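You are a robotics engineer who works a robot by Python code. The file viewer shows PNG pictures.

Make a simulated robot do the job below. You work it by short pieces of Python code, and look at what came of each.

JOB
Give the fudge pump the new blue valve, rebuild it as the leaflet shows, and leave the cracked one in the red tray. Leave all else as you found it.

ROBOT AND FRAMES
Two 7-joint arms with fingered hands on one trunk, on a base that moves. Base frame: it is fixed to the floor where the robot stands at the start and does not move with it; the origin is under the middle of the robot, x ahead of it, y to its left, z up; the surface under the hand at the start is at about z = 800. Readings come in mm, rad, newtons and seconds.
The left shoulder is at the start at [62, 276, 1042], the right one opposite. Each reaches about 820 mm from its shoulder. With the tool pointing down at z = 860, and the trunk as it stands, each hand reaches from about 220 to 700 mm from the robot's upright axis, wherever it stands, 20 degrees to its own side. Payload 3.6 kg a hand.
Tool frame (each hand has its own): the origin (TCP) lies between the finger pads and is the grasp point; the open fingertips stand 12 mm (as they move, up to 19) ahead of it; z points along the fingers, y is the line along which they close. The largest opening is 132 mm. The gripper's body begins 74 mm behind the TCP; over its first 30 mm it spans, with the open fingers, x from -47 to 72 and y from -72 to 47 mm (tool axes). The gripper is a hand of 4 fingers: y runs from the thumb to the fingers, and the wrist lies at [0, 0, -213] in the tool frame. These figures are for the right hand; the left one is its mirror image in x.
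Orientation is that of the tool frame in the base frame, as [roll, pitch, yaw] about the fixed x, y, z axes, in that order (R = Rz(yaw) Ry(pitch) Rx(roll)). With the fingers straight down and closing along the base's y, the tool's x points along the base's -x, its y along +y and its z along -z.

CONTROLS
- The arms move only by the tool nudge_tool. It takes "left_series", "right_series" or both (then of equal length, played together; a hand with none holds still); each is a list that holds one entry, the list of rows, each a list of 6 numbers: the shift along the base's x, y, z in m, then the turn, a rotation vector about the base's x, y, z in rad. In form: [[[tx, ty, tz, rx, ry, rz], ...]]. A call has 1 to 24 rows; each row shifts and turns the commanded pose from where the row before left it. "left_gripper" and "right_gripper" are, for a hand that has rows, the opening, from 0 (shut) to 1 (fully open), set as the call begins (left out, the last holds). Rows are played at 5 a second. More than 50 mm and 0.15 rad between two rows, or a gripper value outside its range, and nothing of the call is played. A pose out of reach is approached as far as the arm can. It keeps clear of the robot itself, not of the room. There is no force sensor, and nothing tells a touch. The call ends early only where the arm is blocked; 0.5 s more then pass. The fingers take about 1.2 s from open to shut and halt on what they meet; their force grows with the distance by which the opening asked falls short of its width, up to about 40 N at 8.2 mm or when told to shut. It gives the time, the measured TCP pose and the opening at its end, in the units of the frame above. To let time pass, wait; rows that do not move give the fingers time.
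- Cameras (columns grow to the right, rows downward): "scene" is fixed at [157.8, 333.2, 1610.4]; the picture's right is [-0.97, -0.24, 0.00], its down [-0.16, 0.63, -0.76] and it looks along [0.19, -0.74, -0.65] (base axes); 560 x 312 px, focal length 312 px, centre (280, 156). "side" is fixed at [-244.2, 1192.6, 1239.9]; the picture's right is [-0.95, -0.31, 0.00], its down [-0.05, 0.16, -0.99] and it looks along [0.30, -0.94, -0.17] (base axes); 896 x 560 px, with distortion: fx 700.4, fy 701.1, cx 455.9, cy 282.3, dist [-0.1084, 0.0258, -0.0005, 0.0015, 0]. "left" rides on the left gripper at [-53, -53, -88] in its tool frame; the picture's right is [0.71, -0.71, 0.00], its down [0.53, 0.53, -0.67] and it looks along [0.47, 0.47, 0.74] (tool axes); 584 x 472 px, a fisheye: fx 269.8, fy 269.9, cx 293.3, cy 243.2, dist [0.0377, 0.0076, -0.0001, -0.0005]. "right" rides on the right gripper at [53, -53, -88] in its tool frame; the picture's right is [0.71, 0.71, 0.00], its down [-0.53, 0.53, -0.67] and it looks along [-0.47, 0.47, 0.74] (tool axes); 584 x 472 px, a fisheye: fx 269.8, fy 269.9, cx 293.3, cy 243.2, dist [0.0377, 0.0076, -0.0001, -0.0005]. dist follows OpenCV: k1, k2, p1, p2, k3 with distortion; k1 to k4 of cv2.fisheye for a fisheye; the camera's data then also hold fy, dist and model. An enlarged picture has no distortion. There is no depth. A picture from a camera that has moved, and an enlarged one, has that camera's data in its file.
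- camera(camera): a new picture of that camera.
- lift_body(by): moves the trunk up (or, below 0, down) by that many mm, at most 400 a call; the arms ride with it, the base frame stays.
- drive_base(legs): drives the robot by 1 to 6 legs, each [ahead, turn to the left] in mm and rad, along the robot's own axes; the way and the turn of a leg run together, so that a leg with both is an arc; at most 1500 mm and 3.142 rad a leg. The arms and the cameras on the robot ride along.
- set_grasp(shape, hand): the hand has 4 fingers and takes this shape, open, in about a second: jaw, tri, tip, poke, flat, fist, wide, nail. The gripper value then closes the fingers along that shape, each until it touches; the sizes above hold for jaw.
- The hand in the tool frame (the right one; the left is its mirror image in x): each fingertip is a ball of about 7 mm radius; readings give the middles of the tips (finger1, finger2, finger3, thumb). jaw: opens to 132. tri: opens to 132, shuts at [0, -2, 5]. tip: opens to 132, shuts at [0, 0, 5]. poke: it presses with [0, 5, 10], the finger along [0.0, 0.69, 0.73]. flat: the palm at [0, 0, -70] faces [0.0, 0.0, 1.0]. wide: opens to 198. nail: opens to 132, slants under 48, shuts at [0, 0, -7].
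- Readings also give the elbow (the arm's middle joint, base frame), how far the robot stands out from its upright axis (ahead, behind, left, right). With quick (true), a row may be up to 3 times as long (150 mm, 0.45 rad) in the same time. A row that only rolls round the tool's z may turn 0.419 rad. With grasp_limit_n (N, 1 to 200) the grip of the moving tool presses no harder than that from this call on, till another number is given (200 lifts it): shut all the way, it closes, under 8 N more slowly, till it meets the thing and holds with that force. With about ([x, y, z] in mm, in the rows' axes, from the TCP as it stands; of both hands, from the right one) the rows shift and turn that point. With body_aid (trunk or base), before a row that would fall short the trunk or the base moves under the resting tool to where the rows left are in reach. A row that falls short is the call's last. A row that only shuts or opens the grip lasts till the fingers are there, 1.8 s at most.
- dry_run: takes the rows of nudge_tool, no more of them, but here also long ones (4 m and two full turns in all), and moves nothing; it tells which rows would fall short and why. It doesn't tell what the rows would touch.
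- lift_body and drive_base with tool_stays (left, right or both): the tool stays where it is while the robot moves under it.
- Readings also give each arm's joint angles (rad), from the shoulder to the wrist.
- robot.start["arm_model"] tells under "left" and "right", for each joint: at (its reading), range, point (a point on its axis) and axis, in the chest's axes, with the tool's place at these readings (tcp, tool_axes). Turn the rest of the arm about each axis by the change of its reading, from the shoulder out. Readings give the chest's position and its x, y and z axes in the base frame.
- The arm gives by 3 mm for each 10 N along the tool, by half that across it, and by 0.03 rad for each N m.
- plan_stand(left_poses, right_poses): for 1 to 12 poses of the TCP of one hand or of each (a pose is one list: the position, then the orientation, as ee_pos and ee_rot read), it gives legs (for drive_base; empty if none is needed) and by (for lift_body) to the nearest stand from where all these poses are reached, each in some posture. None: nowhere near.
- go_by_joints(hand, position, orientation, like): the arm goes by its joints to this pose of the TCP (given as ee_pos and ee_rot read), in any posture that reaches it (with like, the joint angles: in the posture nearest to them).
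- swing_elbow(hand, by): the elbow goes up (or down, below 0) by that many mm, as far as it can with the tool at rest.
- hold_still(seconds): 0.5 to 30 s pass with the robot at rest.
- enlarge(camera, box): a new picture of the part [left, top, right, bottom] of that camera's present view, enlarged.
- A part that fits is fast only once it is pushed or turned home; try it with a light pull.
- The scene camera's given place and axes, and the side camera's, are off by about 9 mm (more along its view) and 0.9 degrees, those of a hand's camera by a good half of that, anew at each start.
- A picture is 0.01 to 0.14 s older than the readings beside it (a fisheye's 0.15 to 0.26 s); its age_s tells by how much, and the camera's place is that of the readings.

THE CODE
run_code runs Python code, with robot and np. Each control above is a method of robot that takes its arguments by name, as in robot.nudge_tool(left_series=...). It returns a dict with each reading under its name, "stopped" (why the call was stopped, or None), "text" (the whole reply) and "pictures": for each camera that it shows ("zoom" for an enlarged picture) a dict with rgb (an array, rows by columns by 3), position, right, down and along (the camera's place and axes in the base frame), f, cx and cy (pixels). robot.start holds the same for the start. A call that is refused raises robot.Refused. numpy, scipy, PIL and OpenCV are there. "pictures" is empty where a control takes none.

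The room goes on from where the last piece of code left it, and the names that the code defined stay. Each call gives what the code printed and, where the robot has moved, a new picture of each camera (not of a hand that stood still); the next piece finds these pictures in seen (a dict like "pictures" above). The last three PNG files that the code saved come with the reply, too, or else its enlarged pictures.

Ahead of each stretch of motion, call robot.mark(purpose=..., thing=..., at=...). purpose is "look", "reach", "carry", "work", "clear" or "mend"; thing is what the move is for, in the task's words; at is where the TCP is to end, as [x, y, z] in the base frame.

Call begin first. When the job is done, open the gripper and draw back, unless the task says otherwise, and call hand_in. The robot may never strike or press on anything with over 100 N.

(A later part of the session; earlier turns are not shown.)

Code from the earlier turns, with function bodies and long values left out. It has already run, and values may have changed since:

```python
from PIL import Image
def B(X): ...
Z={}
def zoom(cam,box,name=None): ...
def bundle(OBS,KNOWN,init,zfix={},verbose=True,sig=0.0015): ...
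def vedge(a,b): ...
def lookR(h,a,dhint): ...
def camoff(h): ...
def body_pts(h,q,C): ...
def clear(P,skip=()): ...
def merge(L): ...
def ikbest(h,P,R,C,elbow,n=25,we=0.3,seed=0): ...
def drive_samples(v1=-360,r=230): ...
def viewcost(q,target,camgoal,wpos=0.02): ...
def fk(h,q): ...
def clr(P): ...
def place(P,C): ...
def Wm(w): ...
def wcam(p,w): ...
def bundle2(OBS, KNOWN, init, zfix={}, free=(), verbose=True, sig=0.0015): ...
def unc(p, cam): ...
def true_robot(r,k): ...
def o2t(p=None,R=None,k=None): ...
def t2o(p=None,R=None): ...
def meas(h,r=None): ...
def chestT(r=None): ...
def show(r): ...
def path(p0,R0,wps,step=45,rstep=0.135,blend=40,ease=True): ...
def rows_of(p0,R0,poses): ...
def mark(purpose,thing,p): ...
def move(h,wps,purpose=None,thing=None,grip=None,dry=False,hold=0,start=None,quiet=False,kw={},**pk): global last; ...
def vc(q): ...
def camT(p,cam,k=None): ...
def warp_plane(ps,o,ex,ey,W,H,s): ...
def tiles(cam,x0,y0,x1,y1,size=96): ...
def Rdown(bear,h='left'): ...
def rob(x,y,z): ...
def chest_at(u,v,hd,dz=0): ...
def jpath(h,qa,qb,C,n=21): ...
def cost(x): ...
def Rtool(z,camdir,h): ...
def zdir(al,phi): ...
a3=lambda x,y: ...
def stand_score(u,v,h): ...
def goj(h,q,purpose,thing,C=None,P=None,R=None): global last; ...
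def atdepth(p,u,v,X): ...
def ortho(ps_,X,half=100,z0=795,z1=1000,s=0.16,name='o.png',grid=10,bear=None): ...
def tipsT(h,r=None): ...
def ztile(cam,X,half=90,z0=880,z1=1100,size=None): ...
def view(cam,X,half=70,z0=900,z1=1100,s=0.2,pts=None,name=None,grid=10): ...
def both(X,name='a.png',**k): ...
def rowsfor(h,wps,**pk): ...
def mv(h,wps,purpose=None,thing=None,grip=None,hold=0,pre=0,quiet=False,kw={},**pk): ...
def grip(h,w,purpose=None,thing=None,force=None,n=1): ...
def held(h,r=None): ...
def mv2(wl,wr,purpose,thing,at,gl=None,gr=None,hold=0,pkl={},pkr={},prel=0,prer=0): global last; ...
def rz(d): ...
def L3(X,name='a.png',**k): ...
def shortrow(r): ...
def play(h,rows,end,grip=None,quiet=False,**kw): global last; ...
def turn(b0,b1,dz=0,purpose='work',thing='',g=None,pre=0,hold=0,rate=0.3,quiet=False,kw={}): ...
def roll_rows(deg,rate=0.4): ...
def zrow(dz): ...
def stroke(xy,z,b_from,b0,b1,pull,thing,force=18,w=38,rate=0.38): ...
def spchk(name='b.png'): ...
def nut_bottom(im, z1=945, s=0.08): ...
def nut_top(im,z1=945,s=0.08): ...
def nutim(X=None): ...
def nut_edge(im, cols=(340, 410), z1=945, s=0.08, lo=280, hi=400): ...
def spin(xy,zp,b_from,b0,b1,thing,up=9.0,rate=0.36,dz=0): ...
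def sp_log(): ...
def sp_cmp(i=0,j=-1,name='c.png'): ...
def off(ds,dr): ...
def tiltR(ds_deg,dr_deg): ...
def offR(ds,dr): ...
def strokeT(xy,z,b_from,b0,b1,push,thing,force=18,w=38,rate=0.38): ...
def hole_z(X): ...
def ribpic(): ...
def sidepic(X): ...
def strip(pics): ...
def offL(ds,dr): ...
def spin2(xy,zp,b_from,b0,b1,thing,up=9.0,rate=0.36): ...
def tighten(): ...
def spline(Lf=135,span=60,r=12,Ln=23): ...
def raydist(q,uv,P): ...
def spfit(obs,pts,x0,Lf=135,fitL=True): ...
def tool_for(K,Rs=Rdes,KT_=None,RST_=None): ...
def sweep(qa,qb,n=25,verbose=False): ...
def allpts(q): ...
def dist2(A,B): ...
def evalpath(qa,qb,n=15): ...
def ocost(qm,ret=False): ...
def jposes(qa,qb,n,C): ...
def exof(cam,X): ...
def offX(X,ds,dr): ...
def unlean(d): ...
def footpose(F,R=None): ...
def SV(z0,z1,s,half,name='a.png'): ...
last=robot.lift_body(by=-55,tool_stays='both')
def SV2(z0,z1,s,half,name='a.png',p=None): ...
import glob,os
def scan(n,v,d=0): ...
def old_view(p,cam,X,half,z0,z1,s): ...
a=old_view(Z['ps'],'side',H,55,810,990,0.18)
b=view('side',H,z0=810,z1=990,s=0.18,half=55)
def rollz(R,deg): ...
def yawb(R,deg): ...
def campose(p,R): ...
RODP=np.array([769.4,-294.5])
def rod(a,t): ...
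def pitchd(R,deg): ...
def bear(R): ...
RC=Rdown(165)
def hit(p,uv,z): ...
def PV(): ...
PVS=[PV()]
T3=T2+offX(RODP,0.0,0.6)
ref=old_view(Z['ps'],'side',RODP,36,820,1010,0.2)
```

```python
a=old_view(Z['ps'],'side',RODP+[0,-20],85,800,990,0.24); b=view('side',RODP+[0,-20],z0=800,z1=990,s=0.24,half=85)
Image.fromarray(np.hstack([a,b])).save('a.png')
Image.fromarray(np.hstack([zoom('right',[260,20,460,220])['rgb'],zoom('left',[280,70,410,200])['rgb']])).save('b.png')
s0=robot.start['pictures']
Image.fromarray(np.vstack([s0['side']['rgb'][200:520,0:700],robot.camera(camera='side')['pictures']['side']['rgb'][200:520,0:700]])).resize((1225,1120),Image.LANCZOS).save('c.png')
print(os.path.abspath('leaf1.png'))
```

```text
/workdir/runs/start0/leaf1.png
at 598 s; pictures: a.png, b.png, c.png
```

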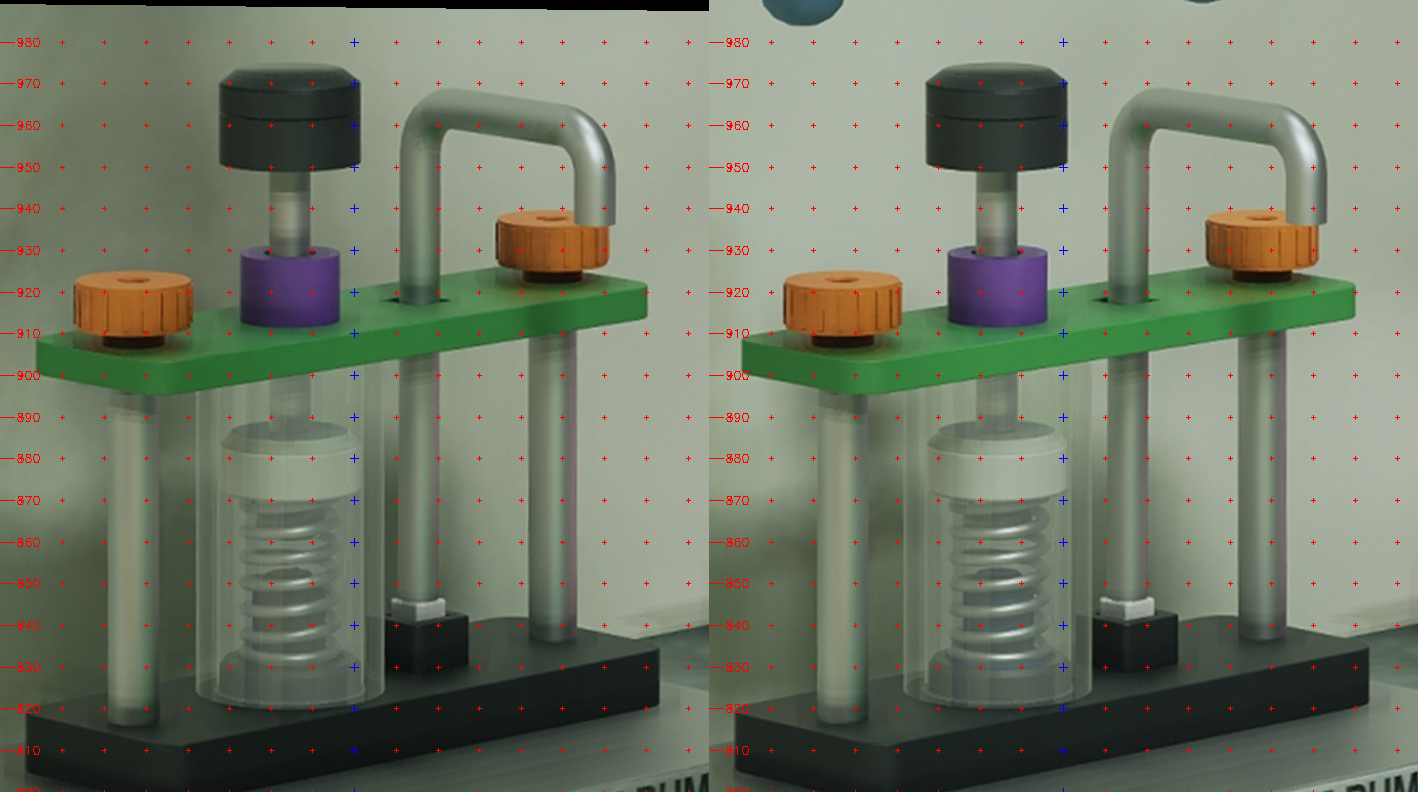

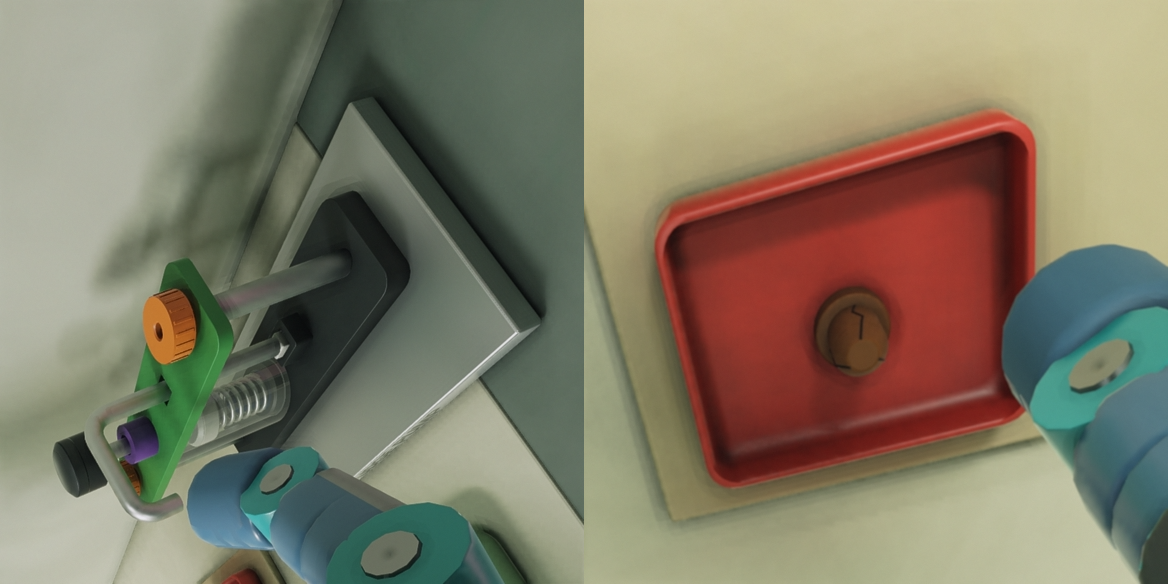

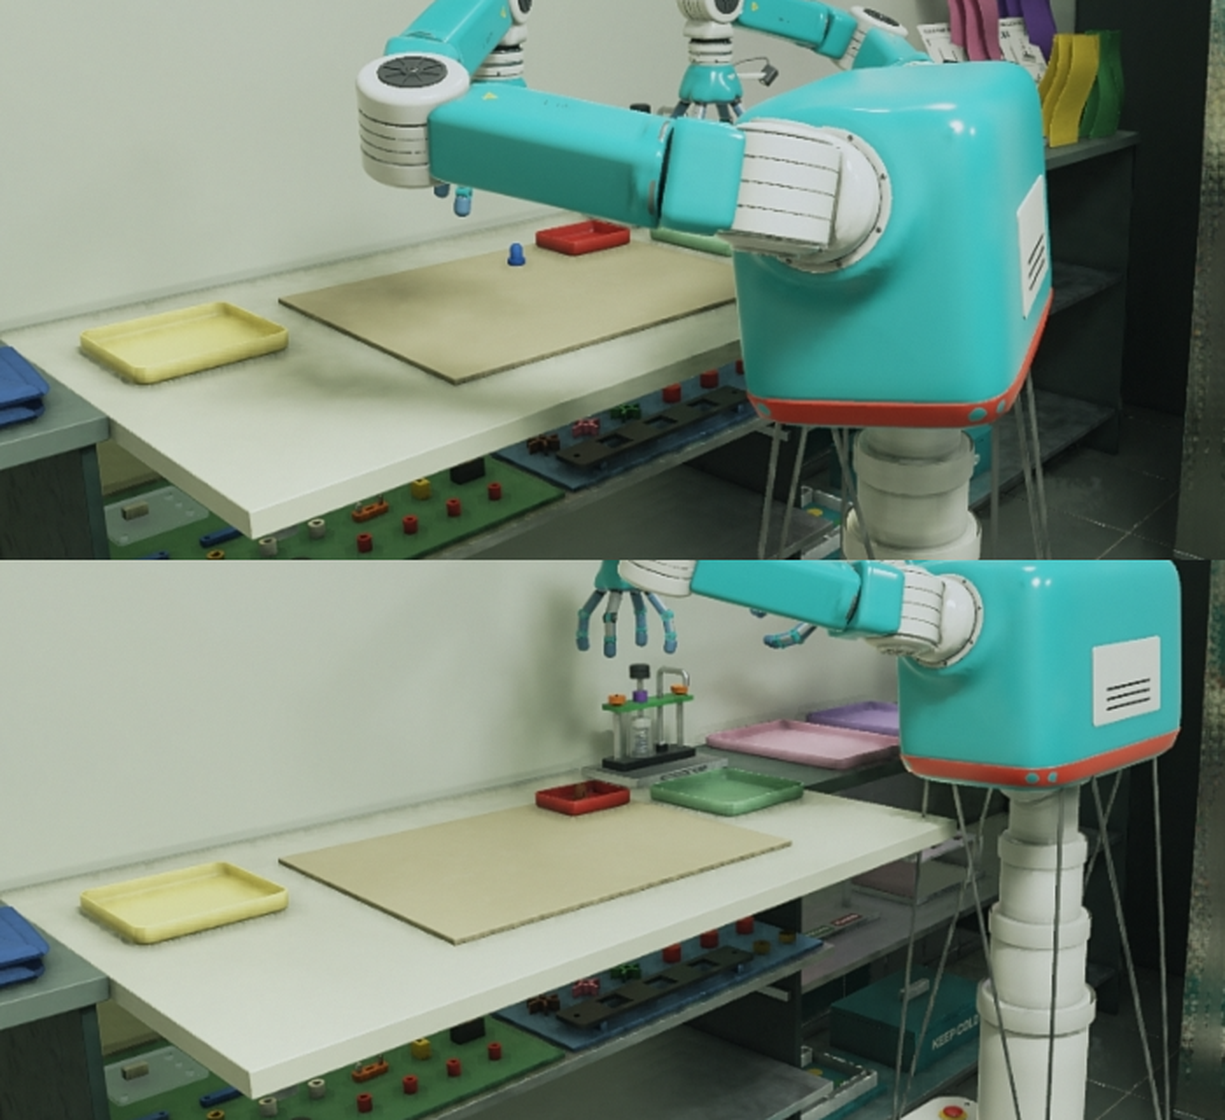

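View /workdir/runs/start0/leaf1.png

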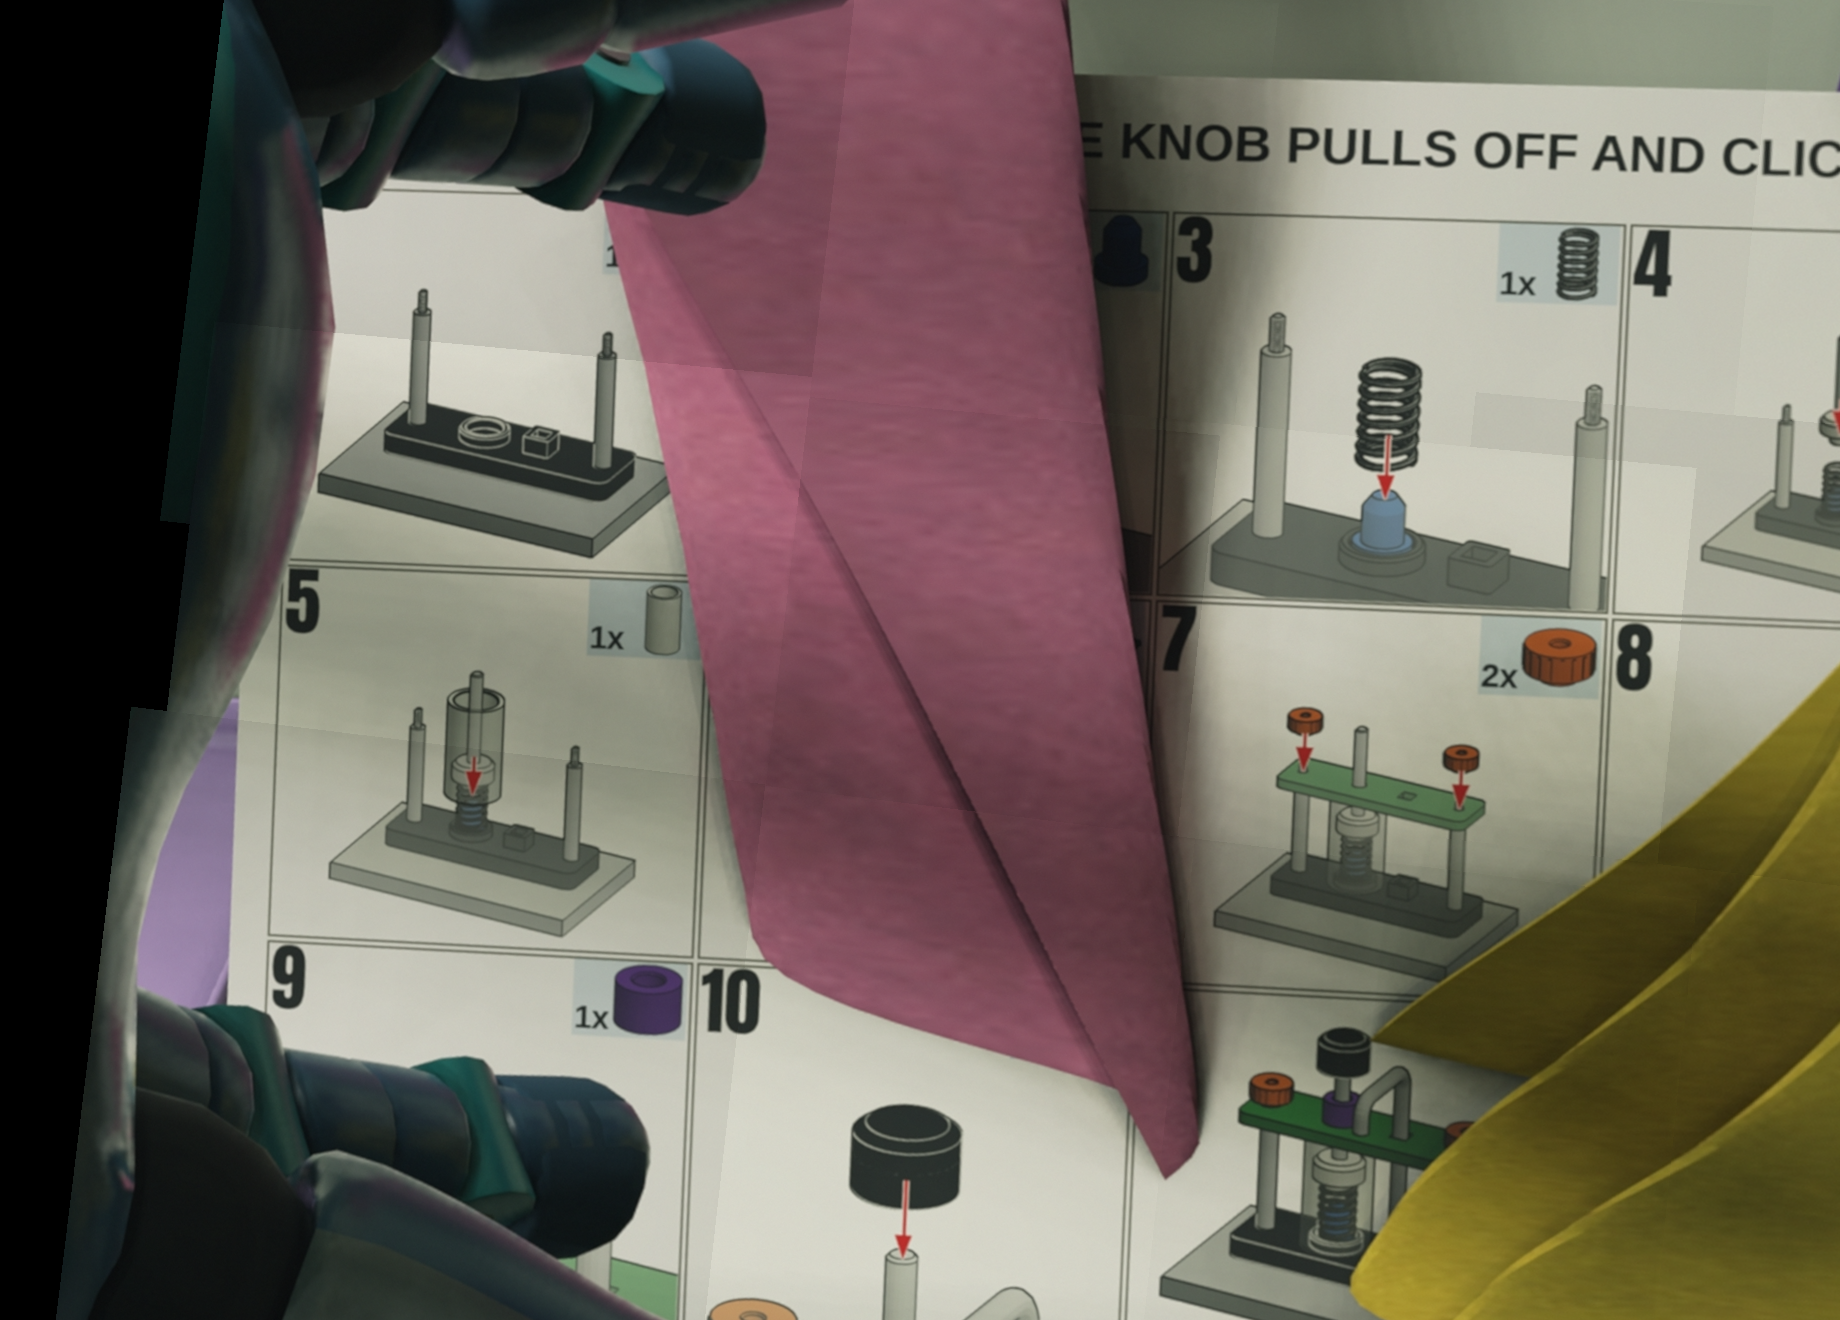

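Request:
hand_in()

```text
Handed in.
```

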